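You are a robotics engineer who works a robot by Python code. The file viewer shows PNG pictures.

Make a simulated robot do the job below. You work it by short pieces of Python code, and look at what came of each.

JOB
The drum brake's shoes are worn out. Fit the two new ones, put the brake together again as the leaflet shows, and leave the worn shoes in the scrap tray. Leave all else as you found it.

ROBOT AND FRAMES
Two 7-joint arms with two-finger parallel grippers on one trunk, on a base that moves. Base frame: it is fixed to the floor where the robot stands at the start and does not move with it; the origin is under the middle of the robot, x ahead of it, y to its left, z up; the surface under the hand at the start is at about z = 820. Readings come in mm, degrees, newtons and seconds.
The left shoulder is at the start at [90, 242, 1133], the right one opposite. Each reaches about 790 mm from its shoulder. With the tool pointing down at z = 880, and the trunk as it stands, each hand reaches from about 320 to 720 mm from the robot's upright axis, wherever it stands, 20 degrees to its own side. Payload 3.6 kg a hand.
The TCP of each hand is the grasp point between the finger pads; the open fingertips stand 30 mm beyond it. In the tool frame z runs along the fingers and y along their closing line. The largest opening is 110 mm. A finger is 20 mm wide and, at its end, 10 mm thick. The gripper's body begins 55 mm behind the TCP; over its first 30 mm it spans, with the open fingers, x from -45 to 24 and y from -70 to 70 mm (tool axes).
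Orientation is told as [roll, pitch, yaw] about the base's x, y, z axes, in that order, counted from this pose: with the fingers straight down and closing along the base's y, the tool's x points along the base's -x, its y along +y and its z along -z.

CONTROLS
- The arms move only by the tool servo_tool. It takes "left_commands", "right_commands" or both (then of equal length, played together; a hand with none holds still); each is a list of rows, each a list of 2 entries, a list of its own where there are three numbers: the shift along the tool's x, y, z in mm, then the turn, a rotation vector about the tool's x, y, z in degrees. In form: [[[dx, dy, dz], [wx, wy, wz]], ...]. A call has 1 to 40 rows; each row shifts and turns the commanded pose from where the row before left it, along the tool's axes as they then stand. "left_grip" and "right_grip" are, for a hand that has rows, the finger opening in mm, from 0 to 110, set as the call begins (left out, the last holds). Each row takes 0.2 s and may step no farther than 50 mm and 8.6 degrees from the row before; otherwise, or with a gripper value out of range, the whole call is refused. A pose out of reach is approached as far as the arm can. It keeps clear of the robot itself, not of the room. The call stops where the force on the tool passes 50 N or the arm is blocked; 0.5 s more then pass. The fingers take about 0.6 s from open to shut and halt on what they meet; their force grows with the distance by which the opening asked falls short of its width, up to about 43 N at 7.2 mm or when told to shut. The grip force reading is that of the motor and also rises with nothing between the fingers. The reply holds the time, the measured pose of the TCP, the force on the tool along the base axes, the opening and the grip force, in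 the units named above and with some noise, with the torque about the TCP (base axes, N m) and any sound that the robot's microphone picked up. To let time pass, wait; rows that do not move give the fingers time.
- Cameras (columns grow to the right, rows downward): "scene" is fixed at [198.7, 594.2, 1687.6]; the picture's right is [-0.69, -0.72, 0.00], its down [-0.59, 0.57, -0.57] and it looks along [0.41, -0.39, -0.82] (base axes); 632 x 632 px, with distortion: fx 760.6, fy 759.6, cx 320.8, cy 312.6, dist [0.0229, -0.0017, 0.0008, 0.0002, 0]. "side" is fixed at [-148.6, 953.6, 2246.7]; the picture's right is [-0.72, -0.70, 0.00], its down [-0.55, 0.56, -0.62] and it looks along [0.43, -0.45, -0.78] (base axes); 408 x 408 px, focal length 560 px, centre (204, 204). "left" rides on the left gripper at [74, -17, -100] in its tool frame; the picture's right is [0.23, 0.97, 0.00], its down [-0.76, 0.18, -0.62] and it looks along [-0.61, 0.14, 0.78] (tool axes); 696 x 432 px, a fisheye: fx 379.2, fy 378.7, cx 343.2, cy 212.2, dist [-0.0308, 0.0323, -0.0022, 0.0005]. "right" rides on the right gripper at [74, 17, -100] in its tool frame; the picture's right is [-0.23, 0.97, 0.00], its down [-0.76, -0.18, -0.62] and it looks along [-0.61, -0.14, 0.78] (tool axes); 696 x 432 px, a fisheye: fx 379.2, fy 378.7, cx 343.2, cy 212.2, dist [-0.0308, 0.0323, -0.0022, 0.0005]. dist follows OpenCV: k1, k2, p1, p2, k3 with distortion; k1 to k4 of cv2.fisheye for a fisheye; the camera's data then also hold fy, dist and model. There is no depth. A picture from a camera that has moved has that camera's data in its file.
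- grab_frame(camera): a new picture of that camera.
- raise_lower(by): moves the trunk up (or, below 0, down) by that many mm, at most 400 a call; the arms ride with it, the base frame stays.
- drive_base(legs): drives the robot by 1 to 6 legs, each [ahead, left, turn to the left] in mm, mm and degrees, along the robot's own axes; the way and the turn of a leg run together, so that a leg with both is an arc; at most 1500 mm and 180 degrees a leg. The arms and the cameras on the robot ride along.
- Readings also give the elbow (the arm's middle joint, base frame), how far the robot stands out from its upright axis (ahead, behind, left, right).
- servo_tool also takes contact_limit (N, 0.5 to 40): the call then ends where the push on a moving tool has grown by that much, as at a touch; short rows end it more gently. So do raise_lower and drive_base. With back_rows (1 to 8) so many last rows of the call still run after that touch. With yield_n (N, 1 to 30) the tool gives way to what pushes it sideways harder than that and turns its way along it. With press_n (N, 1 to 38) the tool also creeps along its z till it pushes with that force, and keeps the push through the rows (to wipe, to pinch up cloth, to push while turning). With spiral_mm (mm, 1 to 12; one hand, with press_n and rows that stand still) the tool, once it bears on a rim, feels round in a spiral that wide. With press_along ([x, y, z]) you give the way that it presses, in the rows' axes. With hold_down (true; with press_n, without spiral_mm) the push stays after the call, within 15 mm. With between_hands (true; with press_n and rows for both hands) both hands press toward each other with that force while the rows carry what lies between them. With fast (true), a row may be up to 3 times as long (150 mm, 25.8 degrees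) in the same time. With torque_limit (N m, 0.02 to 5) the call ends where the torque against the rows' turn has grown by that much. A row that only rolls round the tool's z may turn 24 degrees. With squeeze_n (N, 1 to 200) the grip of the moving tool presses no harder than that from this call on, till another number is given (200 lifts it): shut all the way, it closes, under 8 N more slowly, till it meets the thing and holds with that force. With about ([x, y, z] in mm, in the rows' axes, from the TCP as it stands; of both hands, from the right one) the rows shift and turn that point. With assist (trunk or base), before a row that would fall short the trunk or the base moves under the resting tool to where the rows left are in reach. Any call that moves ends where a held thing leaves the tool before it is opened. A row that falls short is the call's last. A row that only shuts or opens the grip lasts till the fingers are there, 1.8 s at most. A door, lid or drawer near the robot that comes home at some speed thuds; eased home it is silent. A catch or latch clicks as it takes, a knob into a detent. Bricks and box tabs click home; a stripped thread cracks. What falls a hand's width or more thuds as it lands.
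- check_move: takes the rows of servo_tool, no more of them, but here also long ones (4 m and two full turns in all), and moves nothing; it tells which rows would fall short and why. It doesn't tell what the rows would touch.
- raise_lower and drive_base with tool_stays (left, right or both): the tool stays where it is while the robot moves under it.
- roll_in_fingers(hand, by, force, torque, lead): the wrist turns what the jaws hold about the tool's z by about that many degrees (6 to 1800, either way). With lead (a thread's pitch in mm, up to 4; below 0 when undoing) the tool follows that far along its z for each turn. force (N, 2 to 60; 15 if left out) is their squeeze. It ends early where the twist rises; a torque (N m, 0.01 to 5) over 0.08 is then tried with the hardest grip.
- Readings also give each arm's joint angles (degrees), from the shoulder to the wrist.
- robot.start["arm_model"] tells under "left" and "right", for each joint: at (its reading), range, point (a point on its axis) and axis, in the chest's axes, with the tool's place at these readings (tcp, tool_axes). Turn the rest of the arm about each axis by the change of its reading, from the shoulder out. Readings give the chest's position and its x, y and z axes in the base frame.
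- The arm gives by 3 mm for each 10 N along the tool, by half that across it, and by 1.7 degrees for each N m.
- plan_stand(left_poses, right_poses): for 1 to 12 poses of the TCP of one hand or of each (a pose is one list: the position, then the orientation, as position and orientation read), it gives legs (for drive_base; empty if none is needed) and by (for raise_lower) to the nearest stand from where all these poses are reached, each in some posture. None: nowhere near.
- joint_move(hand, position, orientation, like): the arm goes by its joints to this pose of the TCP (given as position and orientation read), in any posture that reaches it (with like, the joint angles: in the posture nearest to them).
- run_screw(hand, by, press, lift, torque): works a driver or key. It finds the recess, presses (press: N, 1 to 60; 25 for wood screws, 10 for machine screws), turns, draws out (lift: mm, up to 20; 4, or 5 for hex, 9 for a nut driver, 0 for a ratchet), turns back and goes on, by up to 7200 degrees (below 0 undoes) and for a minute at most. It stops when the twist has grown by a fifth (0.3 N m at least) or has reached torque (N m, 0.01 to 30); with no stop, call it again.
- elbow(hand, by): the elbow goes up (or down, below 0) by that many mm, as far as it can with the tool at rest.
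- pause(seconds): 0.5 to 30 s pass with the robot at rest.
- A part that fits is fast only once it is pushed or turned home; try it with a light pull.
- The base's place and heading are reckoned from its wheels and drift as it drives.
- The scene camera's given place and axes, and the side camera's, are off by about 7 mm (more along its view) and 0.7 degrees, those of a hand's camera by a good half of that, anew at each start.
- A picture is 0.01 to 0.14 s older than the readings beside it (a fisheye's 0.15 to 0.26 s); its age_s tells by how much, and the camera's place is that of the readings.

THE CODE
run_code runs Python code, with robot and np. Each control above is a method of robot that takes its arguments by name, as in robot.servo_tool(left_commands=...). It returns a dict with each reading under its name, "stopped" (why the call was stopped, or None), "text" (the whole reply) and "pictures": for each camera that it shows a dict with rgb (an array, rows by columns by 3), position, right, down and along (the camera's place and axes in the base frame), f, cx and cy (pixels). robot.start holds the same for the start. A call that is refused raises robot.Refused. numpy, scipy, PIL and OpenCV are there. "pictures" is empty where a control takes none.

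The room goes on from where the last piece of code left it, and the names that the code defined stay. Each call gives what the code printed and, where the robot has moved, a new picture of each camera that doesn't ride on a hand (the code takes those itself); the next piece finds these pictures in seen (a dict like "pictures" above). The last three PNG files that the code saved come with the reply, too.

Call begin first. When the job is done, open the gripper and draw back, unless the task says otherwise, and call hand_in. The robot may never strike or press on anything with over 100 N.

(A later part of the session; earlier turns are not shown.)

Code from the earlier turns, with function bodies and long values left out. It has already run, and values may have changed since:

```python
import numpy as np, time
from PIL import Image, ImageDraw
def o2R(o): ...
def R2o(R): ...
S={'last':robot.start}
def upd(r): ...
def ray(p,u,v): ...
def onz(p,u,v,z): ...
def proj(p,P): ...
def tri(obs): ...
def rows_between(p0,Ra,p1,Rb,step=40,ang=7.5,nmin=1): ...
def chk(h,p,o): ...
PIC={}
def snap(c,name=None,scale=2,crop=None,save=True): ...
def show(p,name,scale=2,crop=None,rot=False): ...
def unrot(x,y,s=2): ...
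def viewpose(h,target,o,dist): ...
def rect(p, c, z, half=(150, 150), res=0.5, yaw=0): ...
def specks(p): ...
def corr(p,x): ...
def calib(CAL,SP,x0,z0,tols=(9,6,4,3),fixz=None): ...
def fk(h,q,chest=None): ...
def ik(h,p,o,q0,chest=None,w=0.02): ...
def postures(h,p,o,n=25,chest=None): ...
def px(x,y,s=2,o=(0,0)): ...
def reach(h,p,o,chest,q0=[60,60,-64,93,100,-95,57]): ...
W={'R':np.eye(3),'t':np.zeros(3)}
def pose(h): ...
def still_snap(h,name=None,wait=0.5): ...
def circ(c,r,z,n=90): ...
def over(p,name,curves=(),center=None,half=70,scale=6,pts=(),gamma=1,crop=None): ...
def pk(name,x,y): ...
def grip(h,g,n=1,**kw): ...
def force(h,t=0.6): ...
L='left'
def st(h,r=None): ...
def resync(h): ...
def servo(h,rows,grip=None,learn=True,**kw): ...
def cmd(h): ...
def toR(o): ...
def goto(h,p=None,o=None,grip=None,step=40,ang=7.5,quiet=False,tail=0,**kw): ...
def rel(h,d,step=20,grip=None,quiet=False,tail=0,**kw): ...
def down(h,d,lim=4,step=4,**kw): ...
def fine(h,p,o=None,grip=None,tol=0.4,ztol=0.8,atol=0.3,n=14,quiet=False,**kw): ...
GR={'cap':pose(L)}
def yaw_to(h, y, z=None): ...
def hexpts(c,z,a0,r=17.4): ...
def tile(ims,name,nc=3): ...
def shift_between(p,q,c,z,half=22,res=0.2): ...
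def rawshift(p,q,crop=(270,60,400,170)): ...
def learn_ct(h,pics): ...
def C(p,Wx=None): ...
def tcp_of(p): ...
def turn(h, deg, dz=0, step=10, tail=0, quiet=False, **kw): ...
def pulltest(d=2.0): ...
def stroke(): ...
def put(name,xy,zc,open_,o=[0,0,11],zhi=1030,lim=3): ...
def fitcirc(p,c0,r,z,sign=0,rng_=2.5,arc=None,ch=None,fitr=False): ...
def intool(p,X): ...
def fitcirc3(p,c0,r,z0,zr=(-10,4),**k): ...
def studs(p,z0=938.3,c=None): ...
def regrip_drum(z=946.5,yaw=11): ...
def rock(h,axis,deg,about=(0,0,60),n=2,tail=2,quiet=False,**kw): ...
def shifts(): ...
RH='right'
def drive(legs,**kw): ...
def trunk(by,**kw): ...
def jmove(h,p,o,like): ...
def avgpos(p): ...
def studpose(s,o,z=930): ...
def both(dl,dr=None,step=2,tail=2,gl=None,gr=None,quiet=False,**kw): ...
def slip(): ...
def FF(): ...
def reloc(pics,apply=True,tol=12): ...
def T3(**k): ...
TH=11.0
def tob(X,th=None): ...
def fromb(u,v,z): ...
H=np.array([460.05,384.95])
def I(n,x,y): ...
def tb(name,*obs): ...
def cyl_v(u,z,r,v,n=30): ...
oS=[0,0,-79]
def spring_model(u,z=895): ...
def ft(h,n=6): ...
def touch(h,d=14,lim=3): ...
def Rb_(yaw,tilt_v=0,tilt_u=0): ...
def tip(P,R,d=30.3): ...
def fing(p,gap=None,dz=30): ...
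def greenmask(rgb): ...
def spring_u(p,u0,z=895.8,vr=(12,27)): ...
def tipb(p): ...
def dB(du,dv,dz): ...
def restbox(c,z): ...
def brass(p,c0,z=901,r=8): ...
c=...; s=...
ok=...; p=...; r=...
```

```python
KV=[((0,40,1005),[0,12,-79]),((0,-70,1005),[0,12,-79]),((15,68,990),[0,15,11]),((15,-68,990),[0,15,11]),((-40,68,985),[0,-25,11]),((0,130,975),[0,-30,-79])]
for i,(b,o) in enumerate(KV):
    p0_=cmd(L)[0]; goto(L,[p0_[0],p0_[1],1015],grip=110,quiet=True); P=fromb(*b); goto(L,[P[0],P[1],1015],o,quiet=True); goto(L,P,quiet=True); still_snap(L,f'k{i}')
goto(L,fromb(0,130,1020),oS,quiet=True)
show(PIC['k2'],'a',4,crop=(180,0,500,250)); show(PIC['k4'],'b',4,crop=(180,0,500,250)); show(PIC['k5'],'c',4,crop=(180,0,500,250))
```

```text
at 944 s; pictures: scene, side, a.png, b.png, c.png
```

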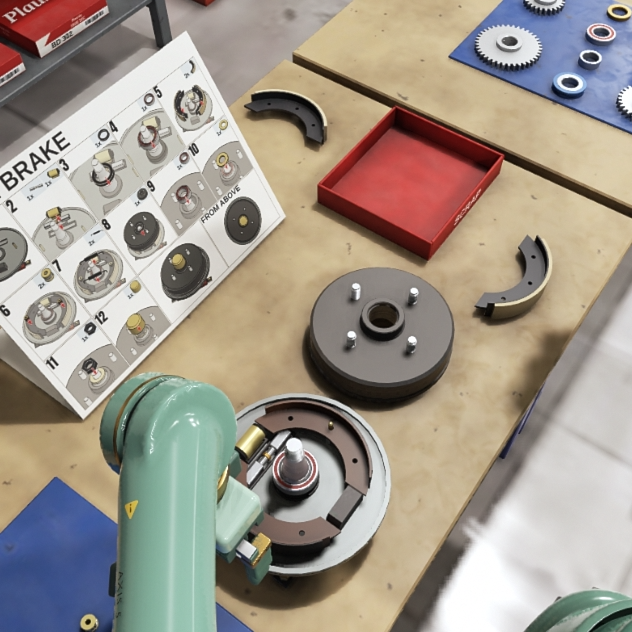

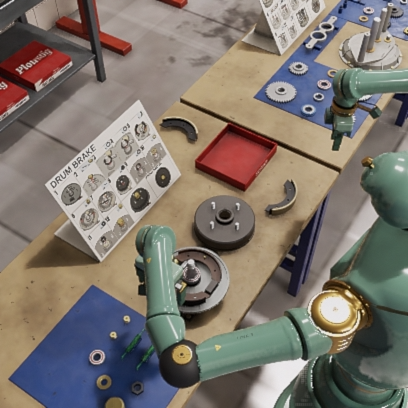

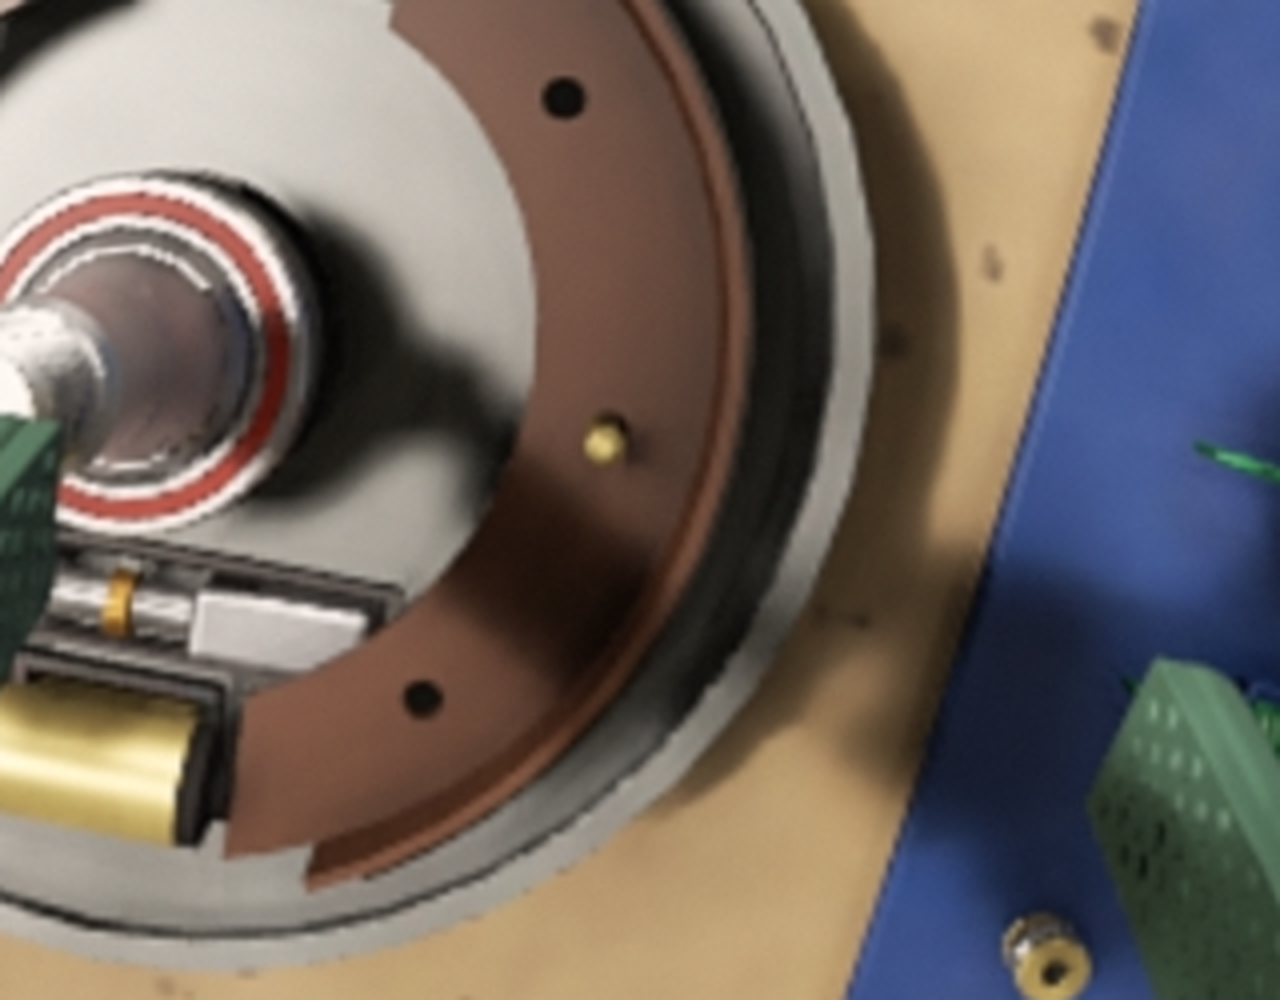

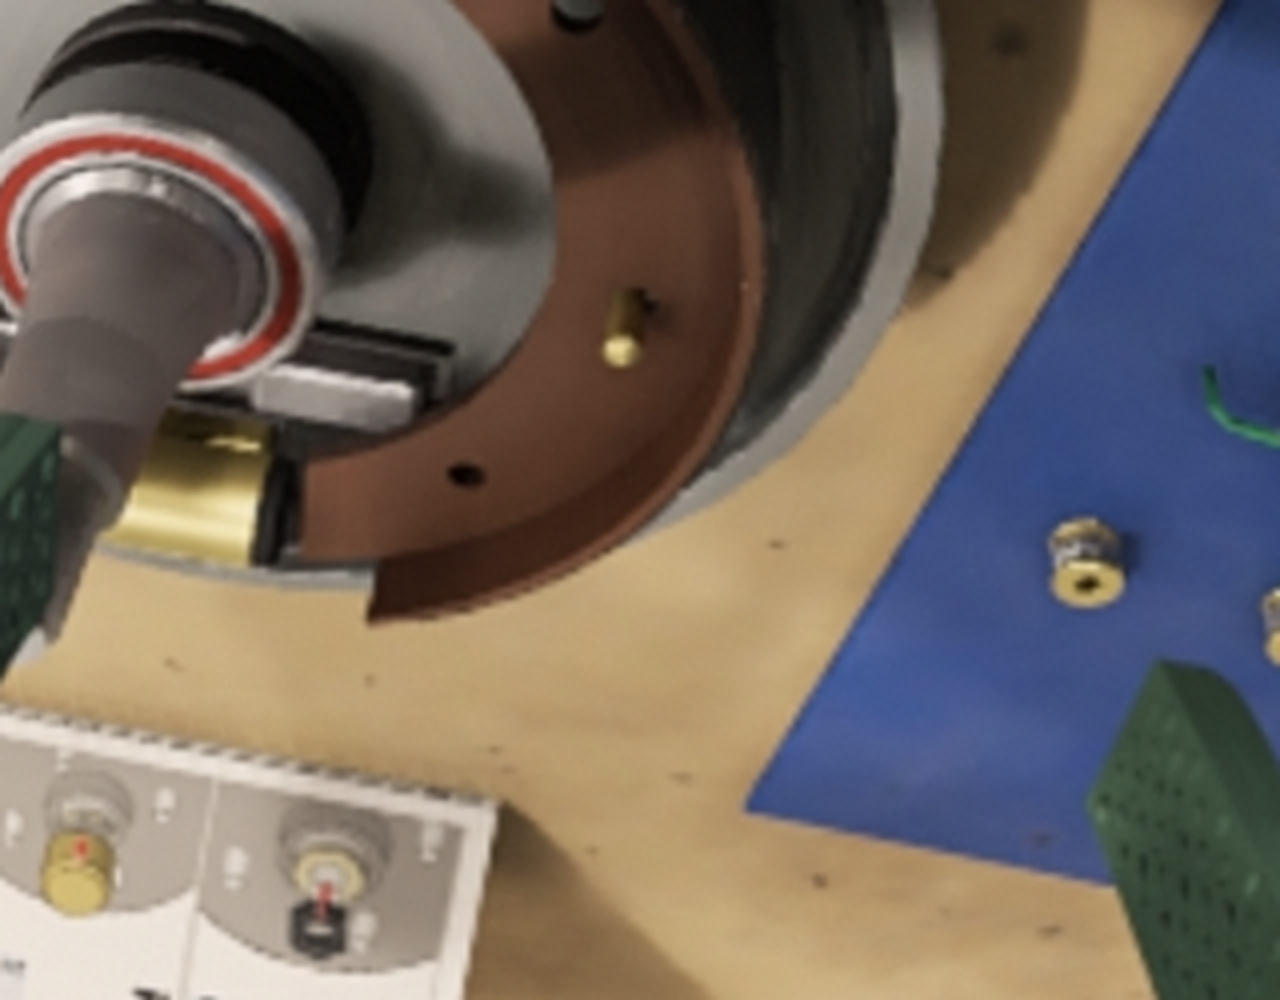

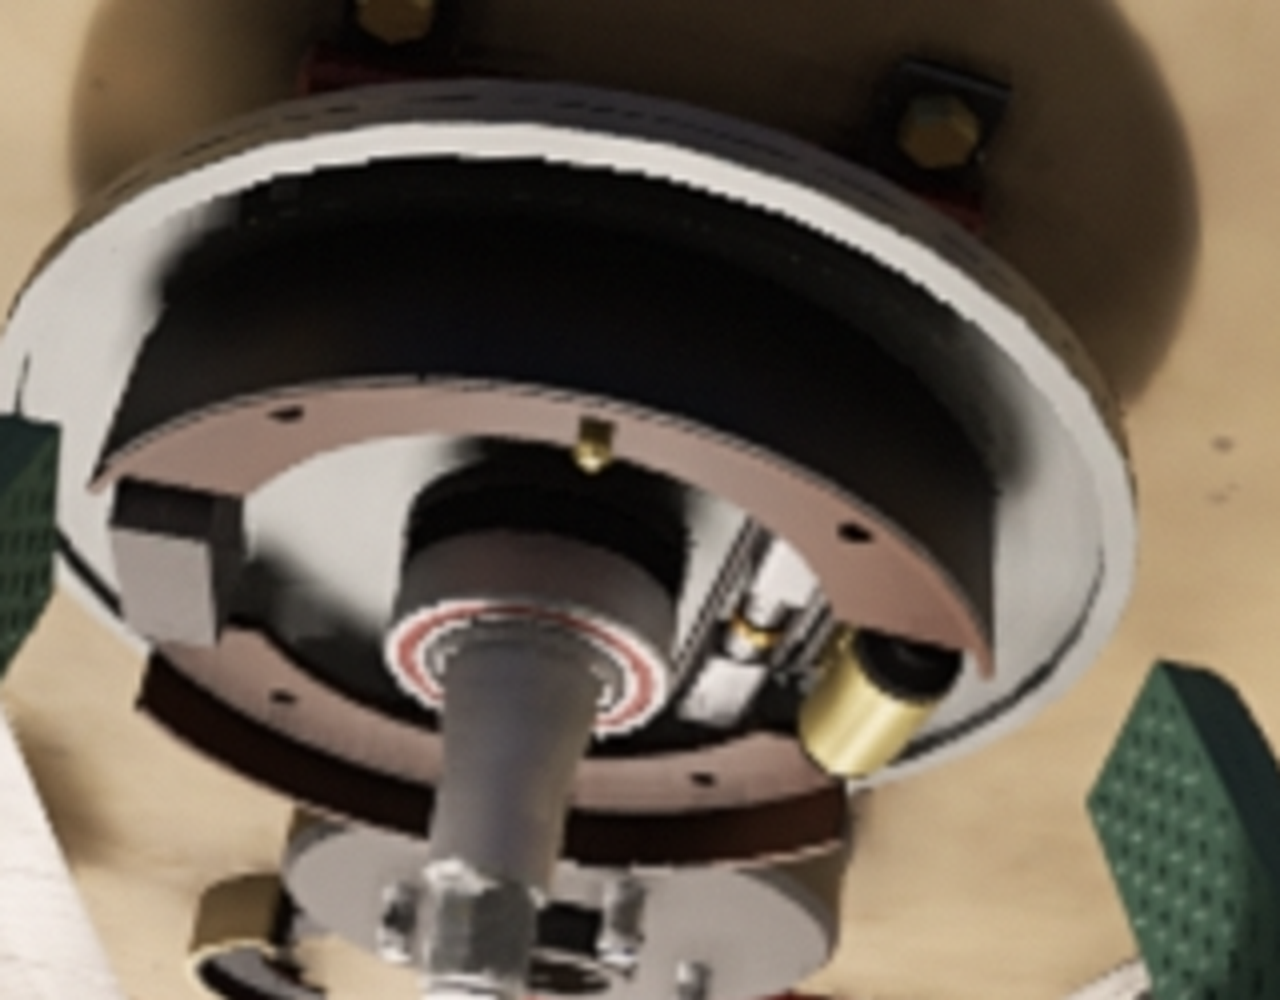

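```python
def K(n,x,y): return (C(PIC[n]),*px(x,y,4,(180,0)))
tb('pin top',K('k2',603,444),K('k4',621,351),K('k5',592,458))
tb('hole FL',K('k2',422,699),K('k4',466,474),K('k5',853,531))
tb('hole NL',K('k2',563,97),K('k4',576,10),K('k5',287,414))
tb('rim FL',K('k2',307,892),K('k4',368,627),K('k5',988,681))
tb('rim base FL',K('k2',313,843),K('k4',376,556))
ims=[]
for n in ('k0','k1'):
    a=rect(C(PIC[n]),H,886.8,(110,110),0.28,yaw=TH); a=(255*(a/255.)**0.7).astype(np.uint8); im=Image.fromarray(a); d=ImageDraw.Draw(im)
    for r_,col in ((54,'red'),(80.5,'cyan')): d.ellipse([(110-r_)/0.28,(110-r_)/0.28,(110+r_)/0.28,(110+r_)/0.28],outline=col)
    ims.append(im)
tile(ims,'a',2)
```

```text
pin top [ -0.78  67.91 896.74] [0.3, 0.3, 0.2]
hole FL [ 43.5   50.43 886.7 ] [0.3, 0.6, 0.7]
hole NL [-47.08  51.41 887.1 ] [0.5, 0.1, 0.5]
rim FL [ 71.64  39.05 901.22] [0.3, 0.5, 0.7]
rim base FL [ 70.15  37.55 887.55] [0.4, 0.4]
at 944 s; pictures: a.png
```

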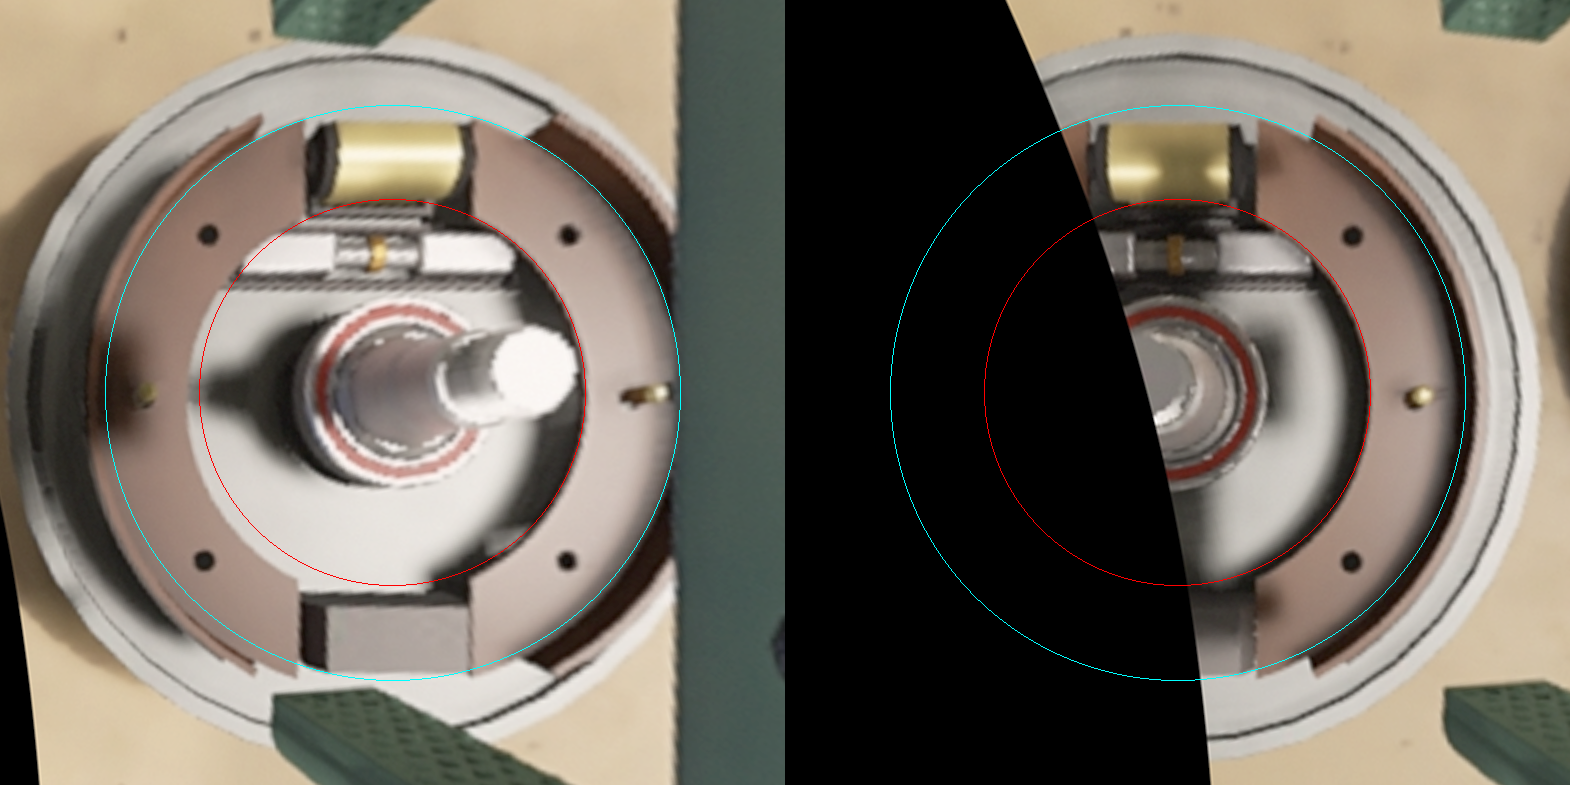

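```python
for i,(tp,o) in enumerate([([450,-60,1030],[0,10,0]),([620,-100,1100],[0,-20,0]),([680,-20,1050],[0,-40,-5]),([660,-220,1050],[0,-40,25])]):
    r=goto(RH,tp,o,grip=110); still_snap(RH,f't{i}')
goto(RH,[400,-130,1130],[0,0,30],quiet=True)
show(PIC['t1'],'a',2); show(PIC['t2'],'b',2); show(PIC['t3'],'c',2)
```

```text
r t946 pos [ 449.8  -60.7 1026.9] ori [-0.2 10.1 -0.3] F [-0.3 -1.2  0.3] T [0.04, 0.01, 0.02] gap 109.9 gf 0.0  
r t948 pos [ 621.5 -102.2 1101.1] ori [  0.2 -20.   -0.1] F [-0.7  0.1  0.9] T [0.01, -0.03, -0.01] gap 109.9 gf 0.1  
r t950 pos [ 681.4  -21.3 1052.4] ori [  0.2 -40.   -5.5] F [ 0.5 -0.9  0.7] T [0.01, -0.03, 0.04] gap 109.9 gf 0.0  
r t952 pos [ 660.4 -219.7 1050.4] ori [  0.2 -40.3  25.1] F [-0.8 -0.5 -0.3] T [-0.01, 0.02, -0.04] gap 109.9 gf 0.0
at 955 s; pictures: scene, side, a.png, b.png, c.png
```

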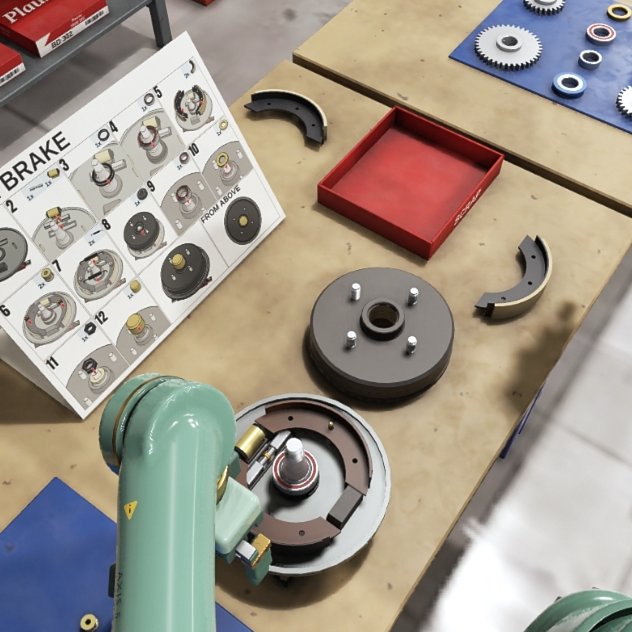

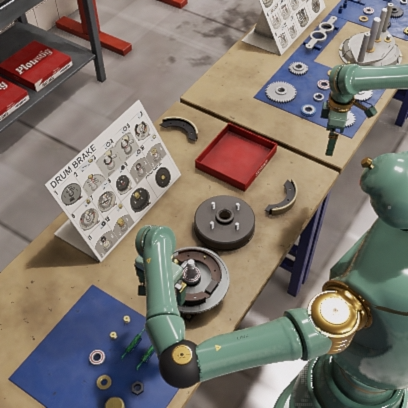

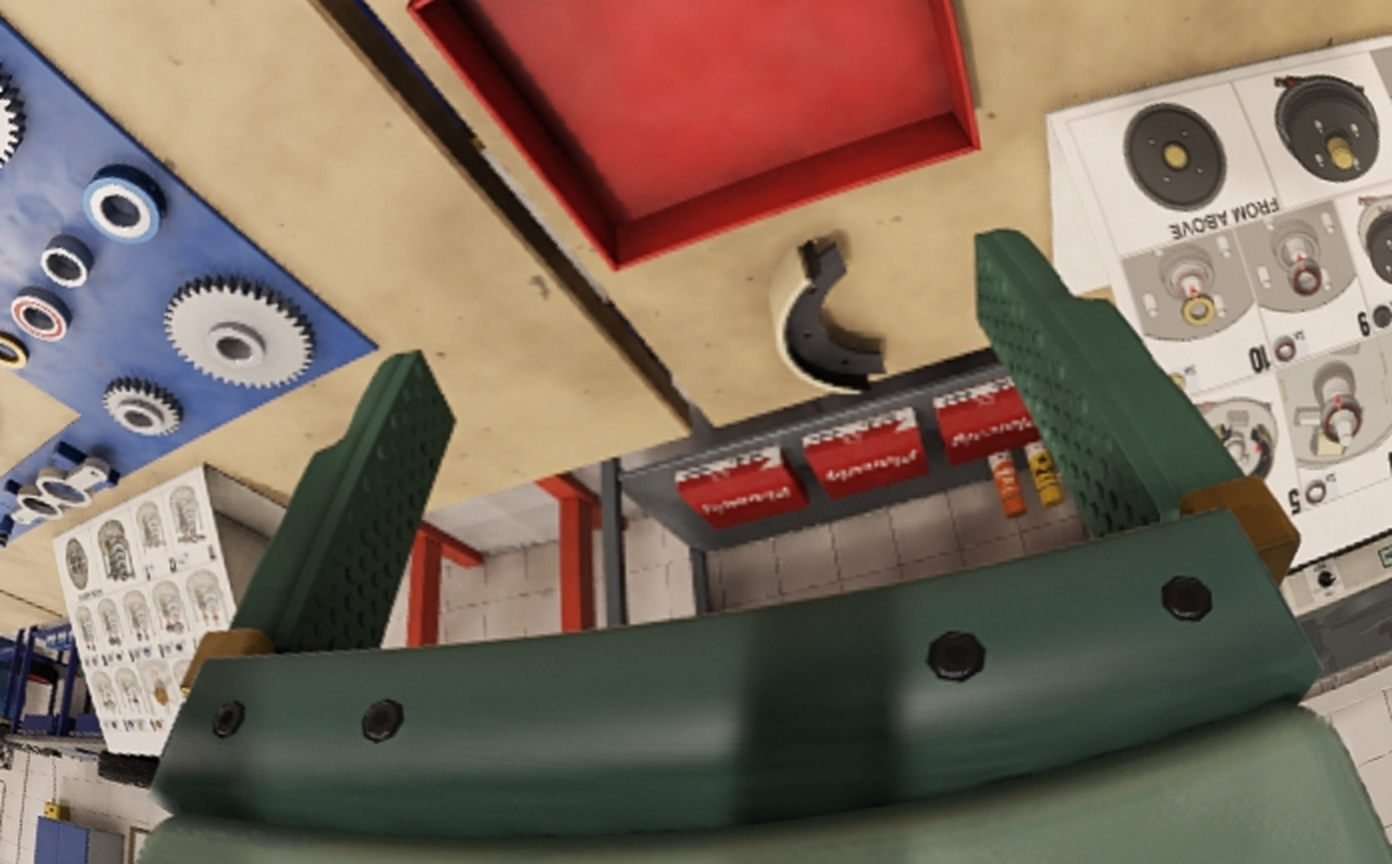

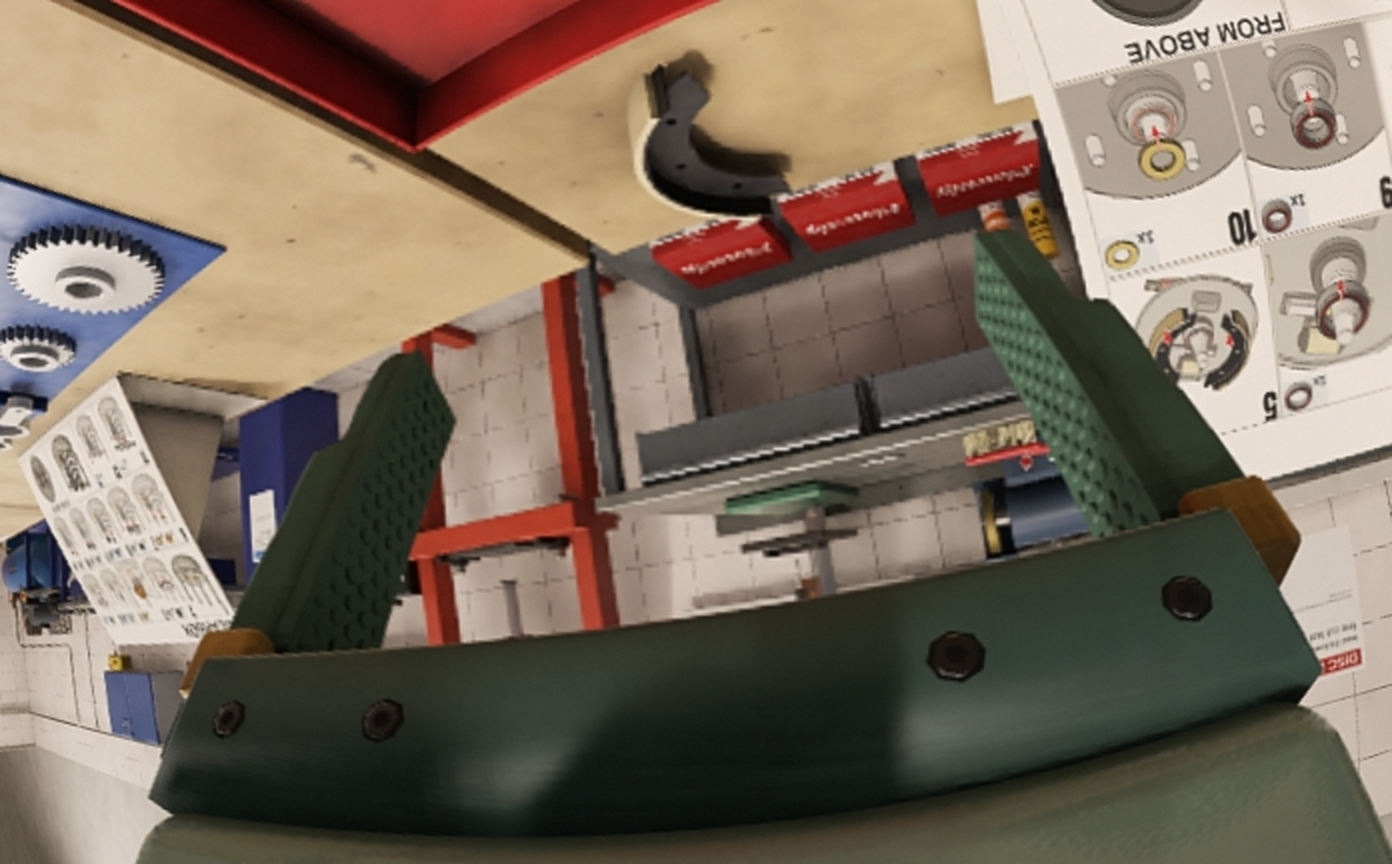

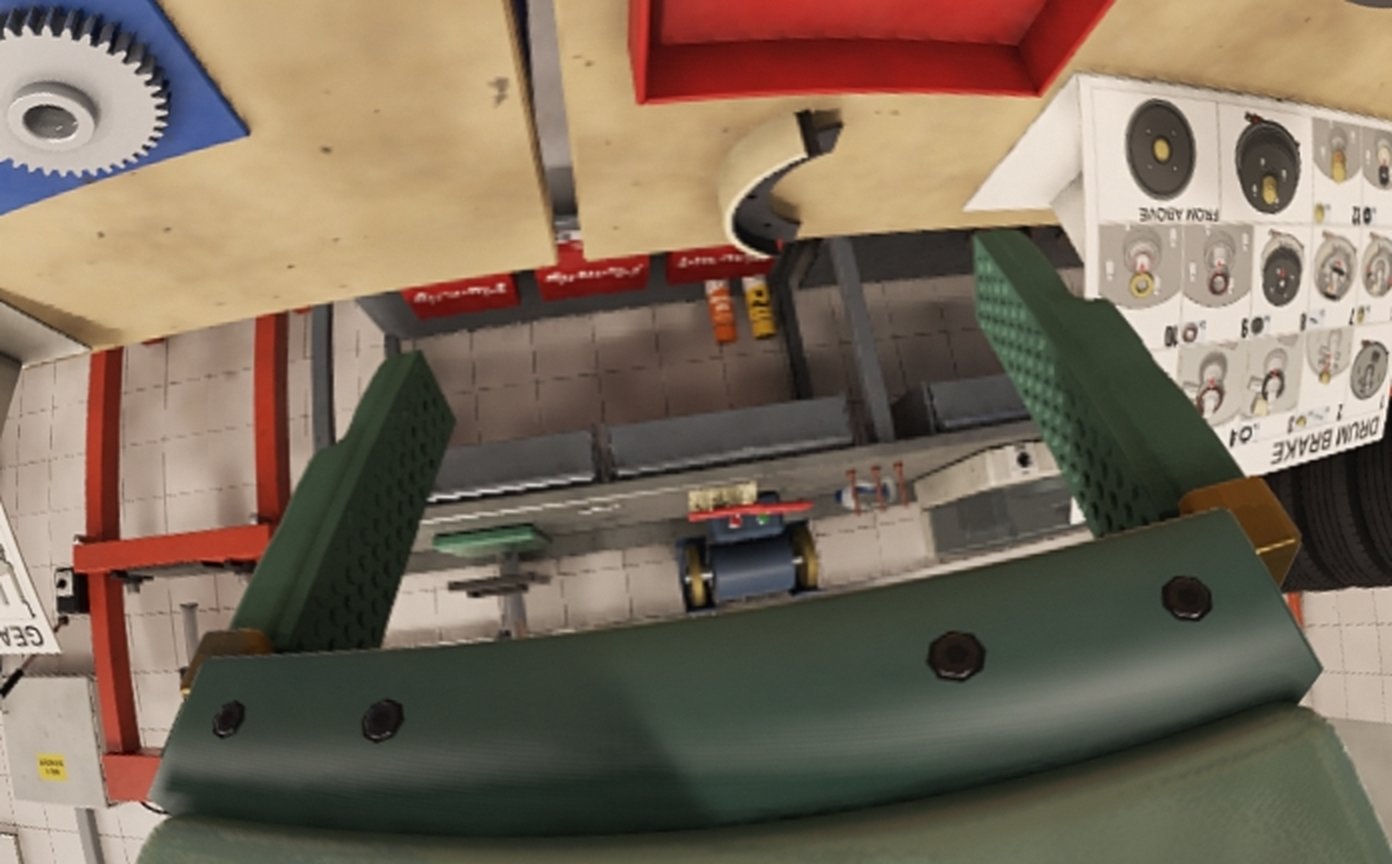

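```python
t0,t1,t2,t3=[C(PIC[f't{i}']) for i in range(4)]
hf=np.array([onz(t2,*px(*xy),838) for xy in [(670,121),(682,168),(737,186)]]); print('far holes',hf, np.linalg.norm(hf[0]-hf[2]))
print('tray',tri([(t1,*px(617,268)),(t2,*px(414,150)),(t3,*px(638,103))]),tri([(t1,*px(979,150)),(t3,*px(1040,95))]),onz(t1,*px(408,8),862))
print('bench far edge',onz(t1,*px(710,426),820),onz(t1,*px(990,347),820))
show(PIC['t0'],'a',2)
def pl(p,o): return [*(W['R'].T@(np.array(p,float)-W['t'])).tolist(),*R2o(W['R'].T@o2R(o)).tolist()]
yawF=np.degrees(np.arctan2(*(hf[2]-hf[0])[[1,0]])); print(yawF)
for hand in ('left','right'):
    for pit in (0,-20,-35):
        try:
            r=robot.plan_stand(**{hand+'_poses':[pl([*hf[1][:2],860],[0,pit,yawF]),pl([*hf[1][:2],930],[0,pit,yawF])]}); print(hand,pit,r['text'])
        except Exception as e: print(hand,pit,e)
```

```text
far holes [[903.67 -61.18 838.  ]
 [955.84 -69.45 838.  ]
 [995.9  -43.67 838.  ]] 93.8804115750748
tray (array([ 823.06, -171.51,  860.67]), [0.8, 0.2, 0.6]) (array([782.12,  39.15, 863.8 ]), [0.6, 0.6]) [ 629.57 -207.54  862.  ]
bench far edge [1078.77 -164.65  820.  ] [1039.31   84.2   820.  ]
10.749163287839758
left 0 legs: [[225.0, -225.0, 0.0], [0.0, 0.0, -60.0]]
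by: -100.0
left -20 legs: [[225.0, -75.0, 0.0], [0.0, 0.0, -60.0]]
by: -100.0
left -35 legs: [[225.0, -225.0, 0.0], [0.0, 0.0, -30.0]]
by: -100.0
right 0 legs: [[225.0, -150.0, 0.0], [0.0, 0.0, 60.0]]
by: -100.0
right -20 legs: [[300.0, -150.0, 0.0], [0.0, 0.0, 30.0]]
by: 0.0
right -35 legs: [[225.0, -150.0, 0.0], [0.0, 0.0, 30.0]]
by: -100.0
at 955 s; pictures: scene, side, a.png
```

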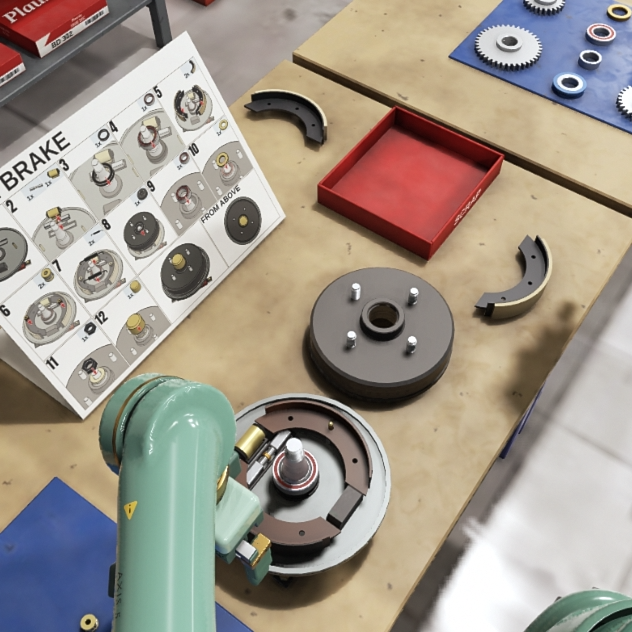

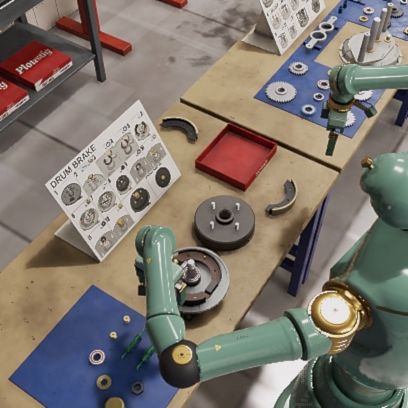

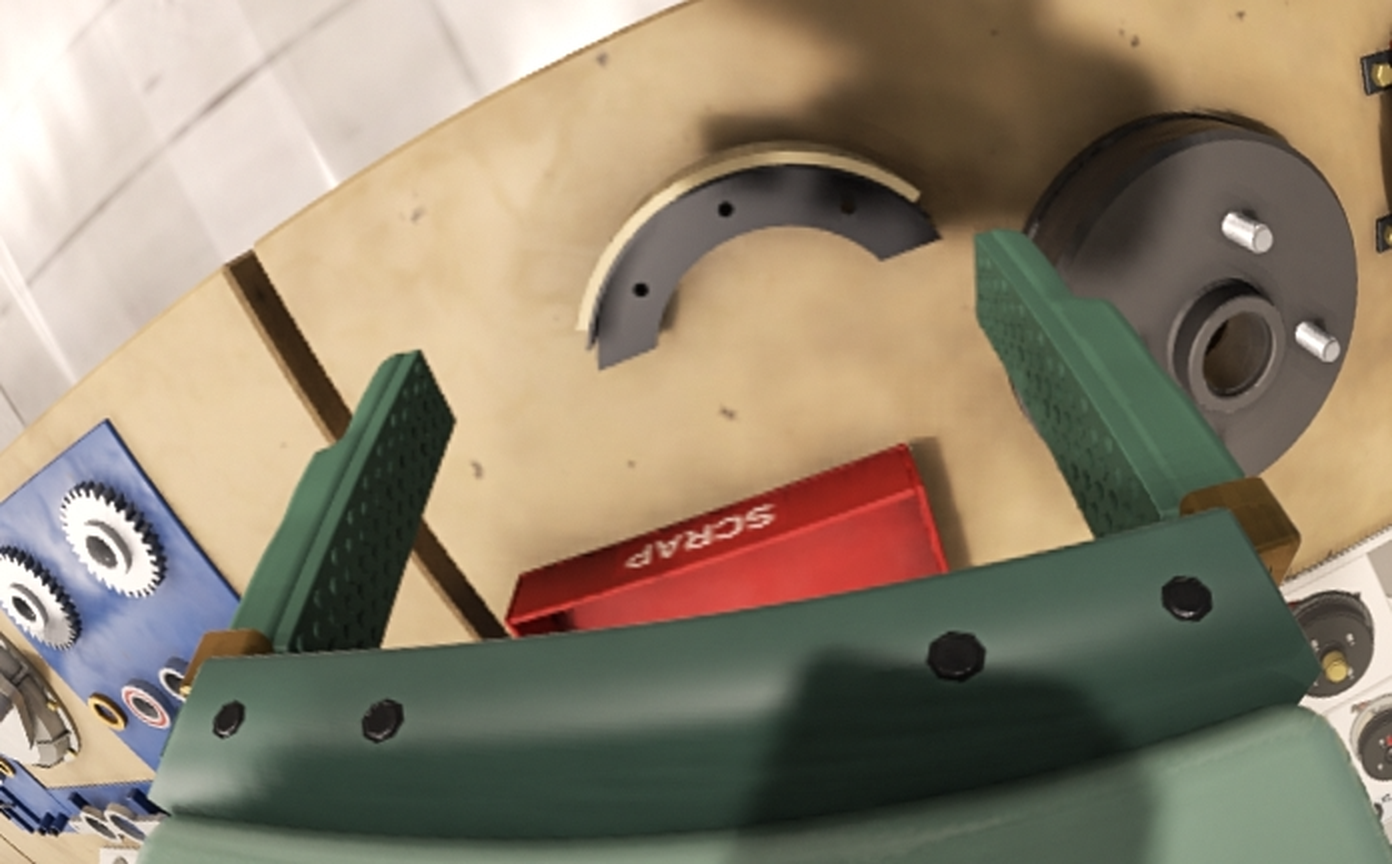

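```python
hn=np.array([onz(t0,*px(*xy),838) for xy in [(641,290),(725,209),(849,207)]]); print('near holes',hn,np.linalg.norm(hn[0]-hn[2]))
e=np.array([onz(t0,*px(*xy),820) for xy in [(700,0),(500,94),(255,248)]]); print('edge',e,e[:,:2]@[0.981,0.195])
goto(L,fromb(-1,70,1015),[0,0,11],grip=42,quiet=True); goto(L,fromb(-1,70,940),step=15); p=still_snap(L,'o0')
r=goto(L,fromb(-1,70,911),step=3,contact_limit=3)
if not r['stopped']:
    grip(L,0,n=5,learn=False); p=still_snap(L,'o1'); print(tipb(p))
    for d in (2,2,3,4,6,8):
        r=rel(L,[0,0,d],step=1,learn=False,tail=2)
        if r['stopped'] or r['left_mean force'][2]<-14: break
    p=still_snap(L,'o2')
    tile([over(PIC[n],None,[],crop=(200,0,480,260),scale=3,gamma=0.7) for n in ('o1','o2')],'a',2)
```

```text
near holes [[483.19 -98.02 838.  ]
 [457.3  -56.57 838.  ]
 [466.43  -7.73 838.  ]] 91.83860425011711
edge [[ 372.38  -46.88  820.  ]
 [ 388.56 -136.5   820.  ]
 [ 416.34 -282.27  820.  ]] [356.16 354.56 353.38]
l t959 pos [445.1 452.2 938.7] ori [ 0.2  0.  10.8] F [-0.9 -0.7  0.9] T [-0.03, -0.01, -0.03] gap 41.8 gf 0.1  
l t962 pos [446.2 451.1 909.8] ori [ 0.1  0.  10.8] F [-0.6 -0.5 -0.3] T [0.01, -0.03, -0.02] gap 41.8 gf 0.0  
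l t964 pos [444.9 453.4 909.8] ori [ 0.3  0.  10.8] Fm [-0.8  2.1  0. ] T [0.04, 0.18, -0.02] gap 29.9 gf 43.4  
[ -1.08  70.3  880.3 ]
l t965 pos [445.4 453.8 910.2] ori [ 0.3  0.  10.8] Fm [-0.4  2.3 -1.3] T [0.05, 0.02, 0.0] gap 29.9 gf 42.6  
l t966 pos [445.1 452.3 913.9] ori [ 0.3  0.  10.8] Fm [ 0.4  2.1 -2.8] T [0.03, -0.01, -0.01] gap 29.9 gf 43.0  
l t967 pos [444.7 452.8 916.7] ori [ 0.2  0.  10.8] Fm [ 0.9  0.3 -2.3] T [0.06, -0.02, 0.01] gap 29.9 gf 42.6  
l t968 pos [445.  452.9 919.4] ori [ 0.3  0.  10.8] Fm [-0.1  1.6 -2.4] T [0.06, 0.0, -0.02] gap 29.9 gf 43.1  
l t970 pos [447.9 452.2 927.4] ori [ 0.2  0.  10.8] Fm [-0.2 -0.2 -2.1] T [0.06, 0.02, 0.02] gap 29.9 gf 43.3  
l t972 pos [446.1 453.7 934.9] ori [ 0.2  0.  10.8] Fm [ 0.2  0.1 -2.2] T [0.04, 0.03, -0.02] gap 29.9 gf 42.6
at 973 s; pictures: scene, side, a.png
```

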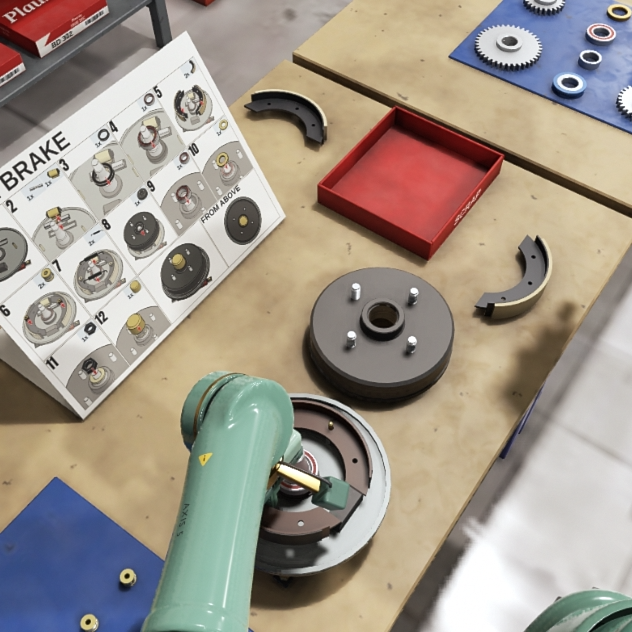

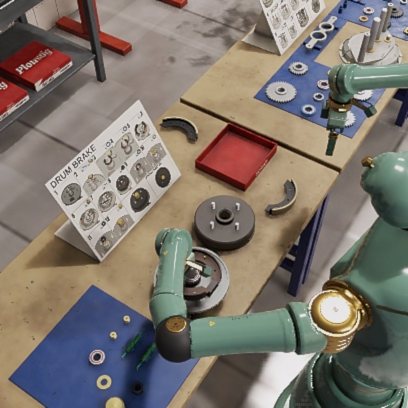

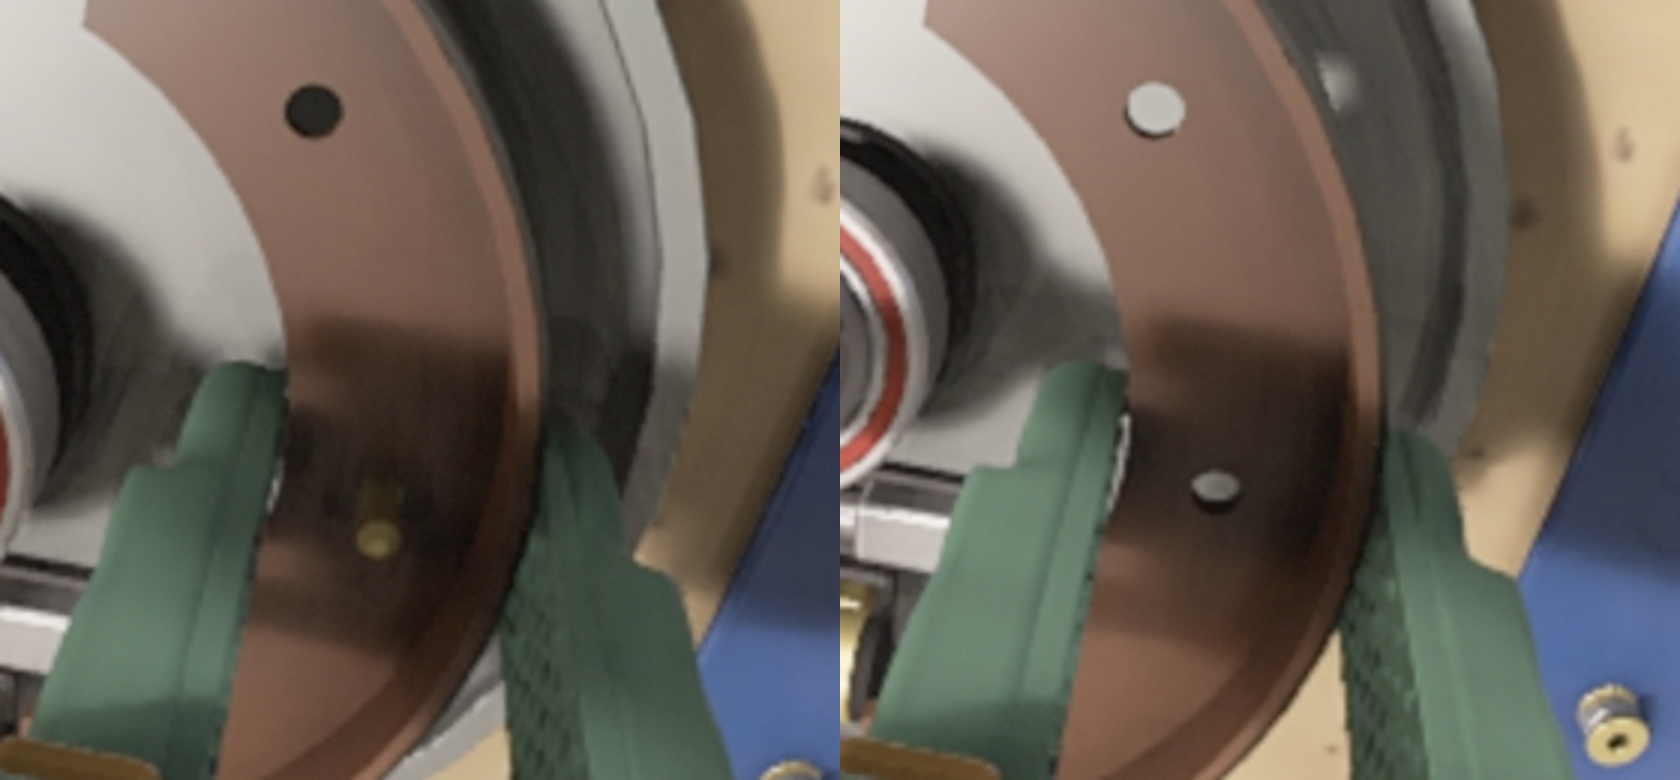

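```python
rel(L,[0,0,25],step=4,quiet=True); rel(L,[0,0,85],step=15,quiet=True); goto(L,[440,400,1045],quiet=True)
def base():
    x,y,hd=S['last']['robot x, y, heading']; p=W['R']@[x,y,0]+W['t']; return np.array([p[0],p[1],hd+np.degrees(np.arctan2(W['R'][1,0],W['R'][0,0]))])
def drive_to(x,y,hd,turn_first=False):
    b=base(); print('base',b); legs=[]
    a=np.radians(hd if turn_first else b[2]); d=np.array([x,y])-b[:2]
    mv=[float(d[0]*np.cos(a)+d[1]*np.sin(a)),float(-d[0]*np.sin(a)+d[1]*np.cos(a)),0]; tn=[0,0,float(hd-b[2])]
    legs=[l for l in ([tn,mv] if turn_first else [mv,tn]) if np.hypot(l[0],l[1])>3 or abs(l[2])>1]
    r=drive(legs); print('base',base()); return r
drive_to(38,-110,-40); st(L); st(RH)
```

```text
base [-32.14 155.64  -0.56]
drive None [43.5, -117.5, -40.9] [524.0, 324.0, 536.0, 563.0]
base [  40.82 -118.02  -41.26]
l t981 pos [ 554.9 -241.9 1046.8] ori [  0.1  -0.  -30. ] F [-0.5  0.3 -2.4] T [0.02, 0.0, -0.02] gap 29.8 gf 43.1  
r t981 pos [ 178.7 -613.  1128.9] ori [ -0.1   0.1 -11. ] F [ 0.7 -0.3  0.4] T [0.0, 0.03, 0.0] gap 109.9 gf 0.1
at 981 s; pictures: scene, side
```

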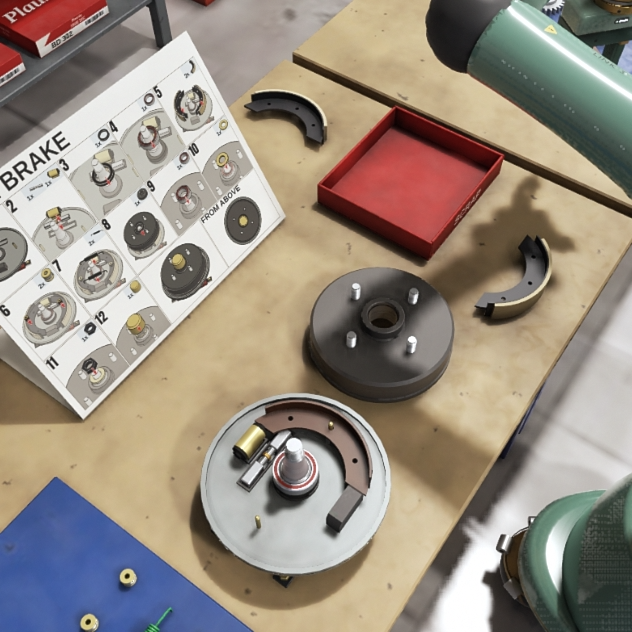

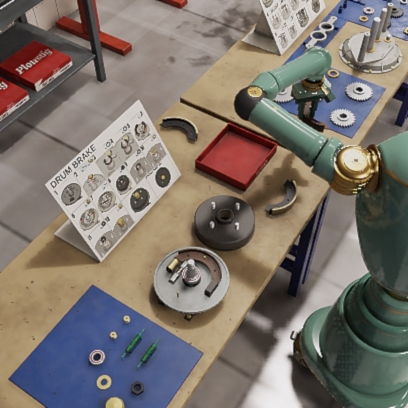

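```python
TC=np.array([705.8,-84.2]); P=np.r_[TC,0]+dB(0,52,0)
goto(L,[P[0],P[1],1020],[0,0,11],step=25); goto(L,[P[0],P[1],950],step=20,quiet=True); p=still_snap(L,'tr0')
def poly(pts,z,n=25): return np.concatenate([np.c_[np.linspace(a,b,n),np.full(n,z)] for a,b in zip(pts,pts[1:]+pts[:1])])
TRAY=[(823,-171.5),(782,39),(588.6,3),(629.6,-207.5)]
over(p,'a',[poly(TRAY,862)],crop=(0,0,696,330),scale=2)
```

```text
l t984 pos [ 696.8  -34.  1022. ] ori [-0.2 -0.1 10.7] F [ 0.3  0.4 -1.4] T [0.03, -0.01, -0.03] gap 29.8 gf 42.8
at 986 s; pictures: scene, side, a.png
```

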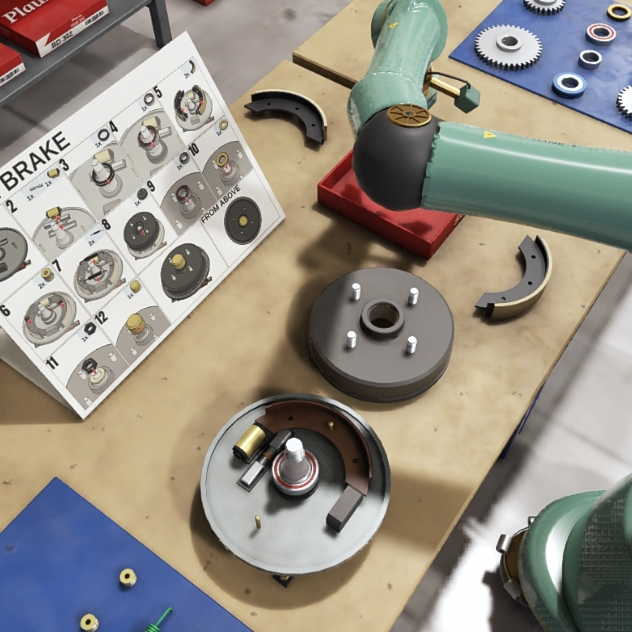

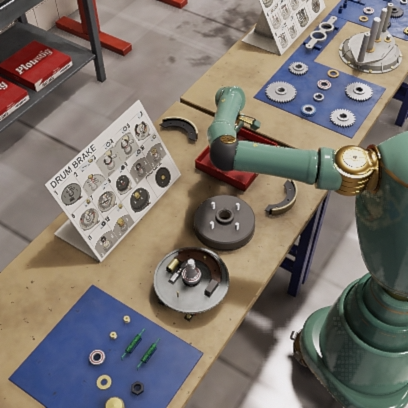

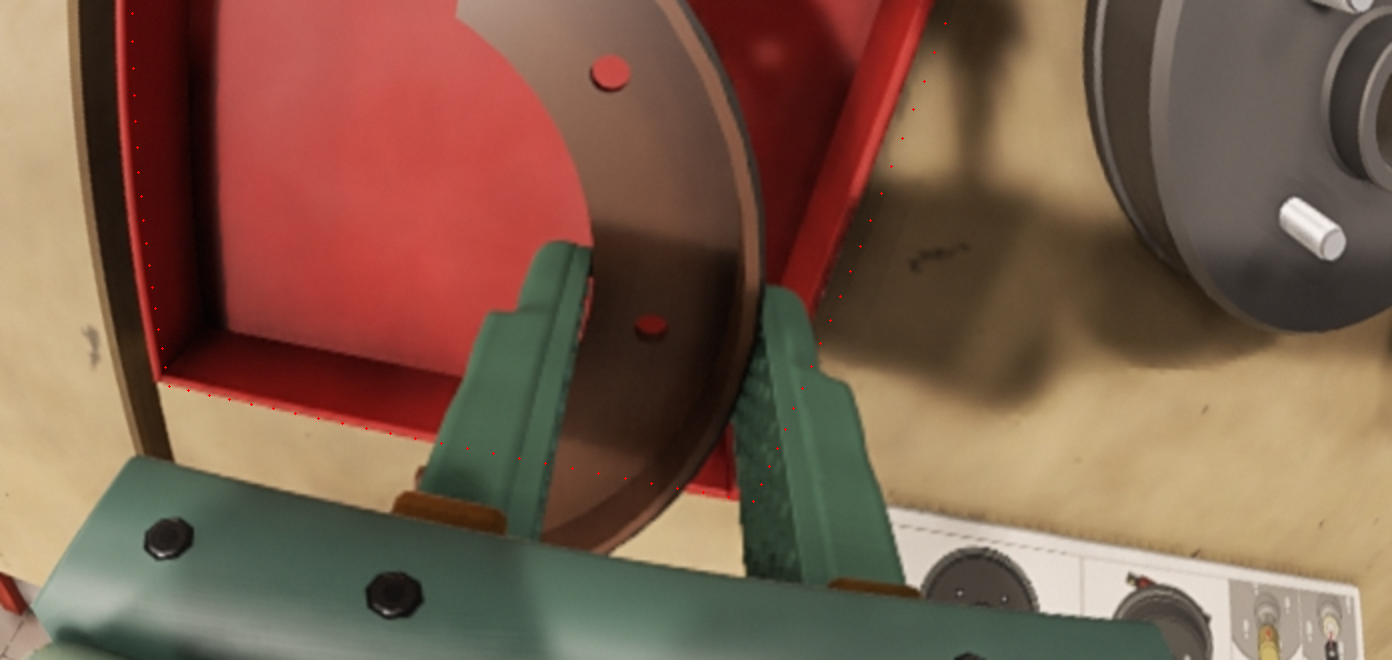

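```python
P=np.r_[TC,0]+dB(-1,50,0)
goto(L,[P[0],P[1],880],step=8,contact_limit=4)
r=down(L,25,3.5,1.5); force(L)
if r['stopped']:
    grip(L,44,n=3); resync(L); rel(L,[0,0,60],step=10,quiet=True); rel(L,[-20,-20,110],step=25,grip=100,quiet=True)
    p=still_snap(L,'tr1'); show(p,'a',2,crop=(0,0,696,330))
```

```text
l t989 pos [692.1 -35.4 878. ] ori [-0.2 -0.1 10.7] F [ 0.7 -0.4 -2.1] T [0.06, 0.02, -0.02] gap 29.8 gf 42.5  
l t992 pos [694.7 -35.6 863.8] ori [-0.2 -0.1 10.6] F [-0.4  0.2 -1.3] T [0.06, 0.02, -0.01] gap 29.8 gf 42.8 STOP: stopped in row 13 (left hand): the force on the tool changed by as much as was asked; the  
l t992 pos [693.6 -35.8 864. ] ori [-0.2 -0.1 10.7] Fm [ 0.1  0.1 -1.1] T [0.07, 0.01, 0.02] gap 29.8 gf 43.0  
l t994 pos [693.6 -35.6 864.1] ori [-0.1 -0.1 10.7] Fm [ 0.1  0.  -0.3] T [-0.01, 0.0, 0.01] gap 43.7 gf 0.1
at 998 s; pictures: scene, side, a.png
```

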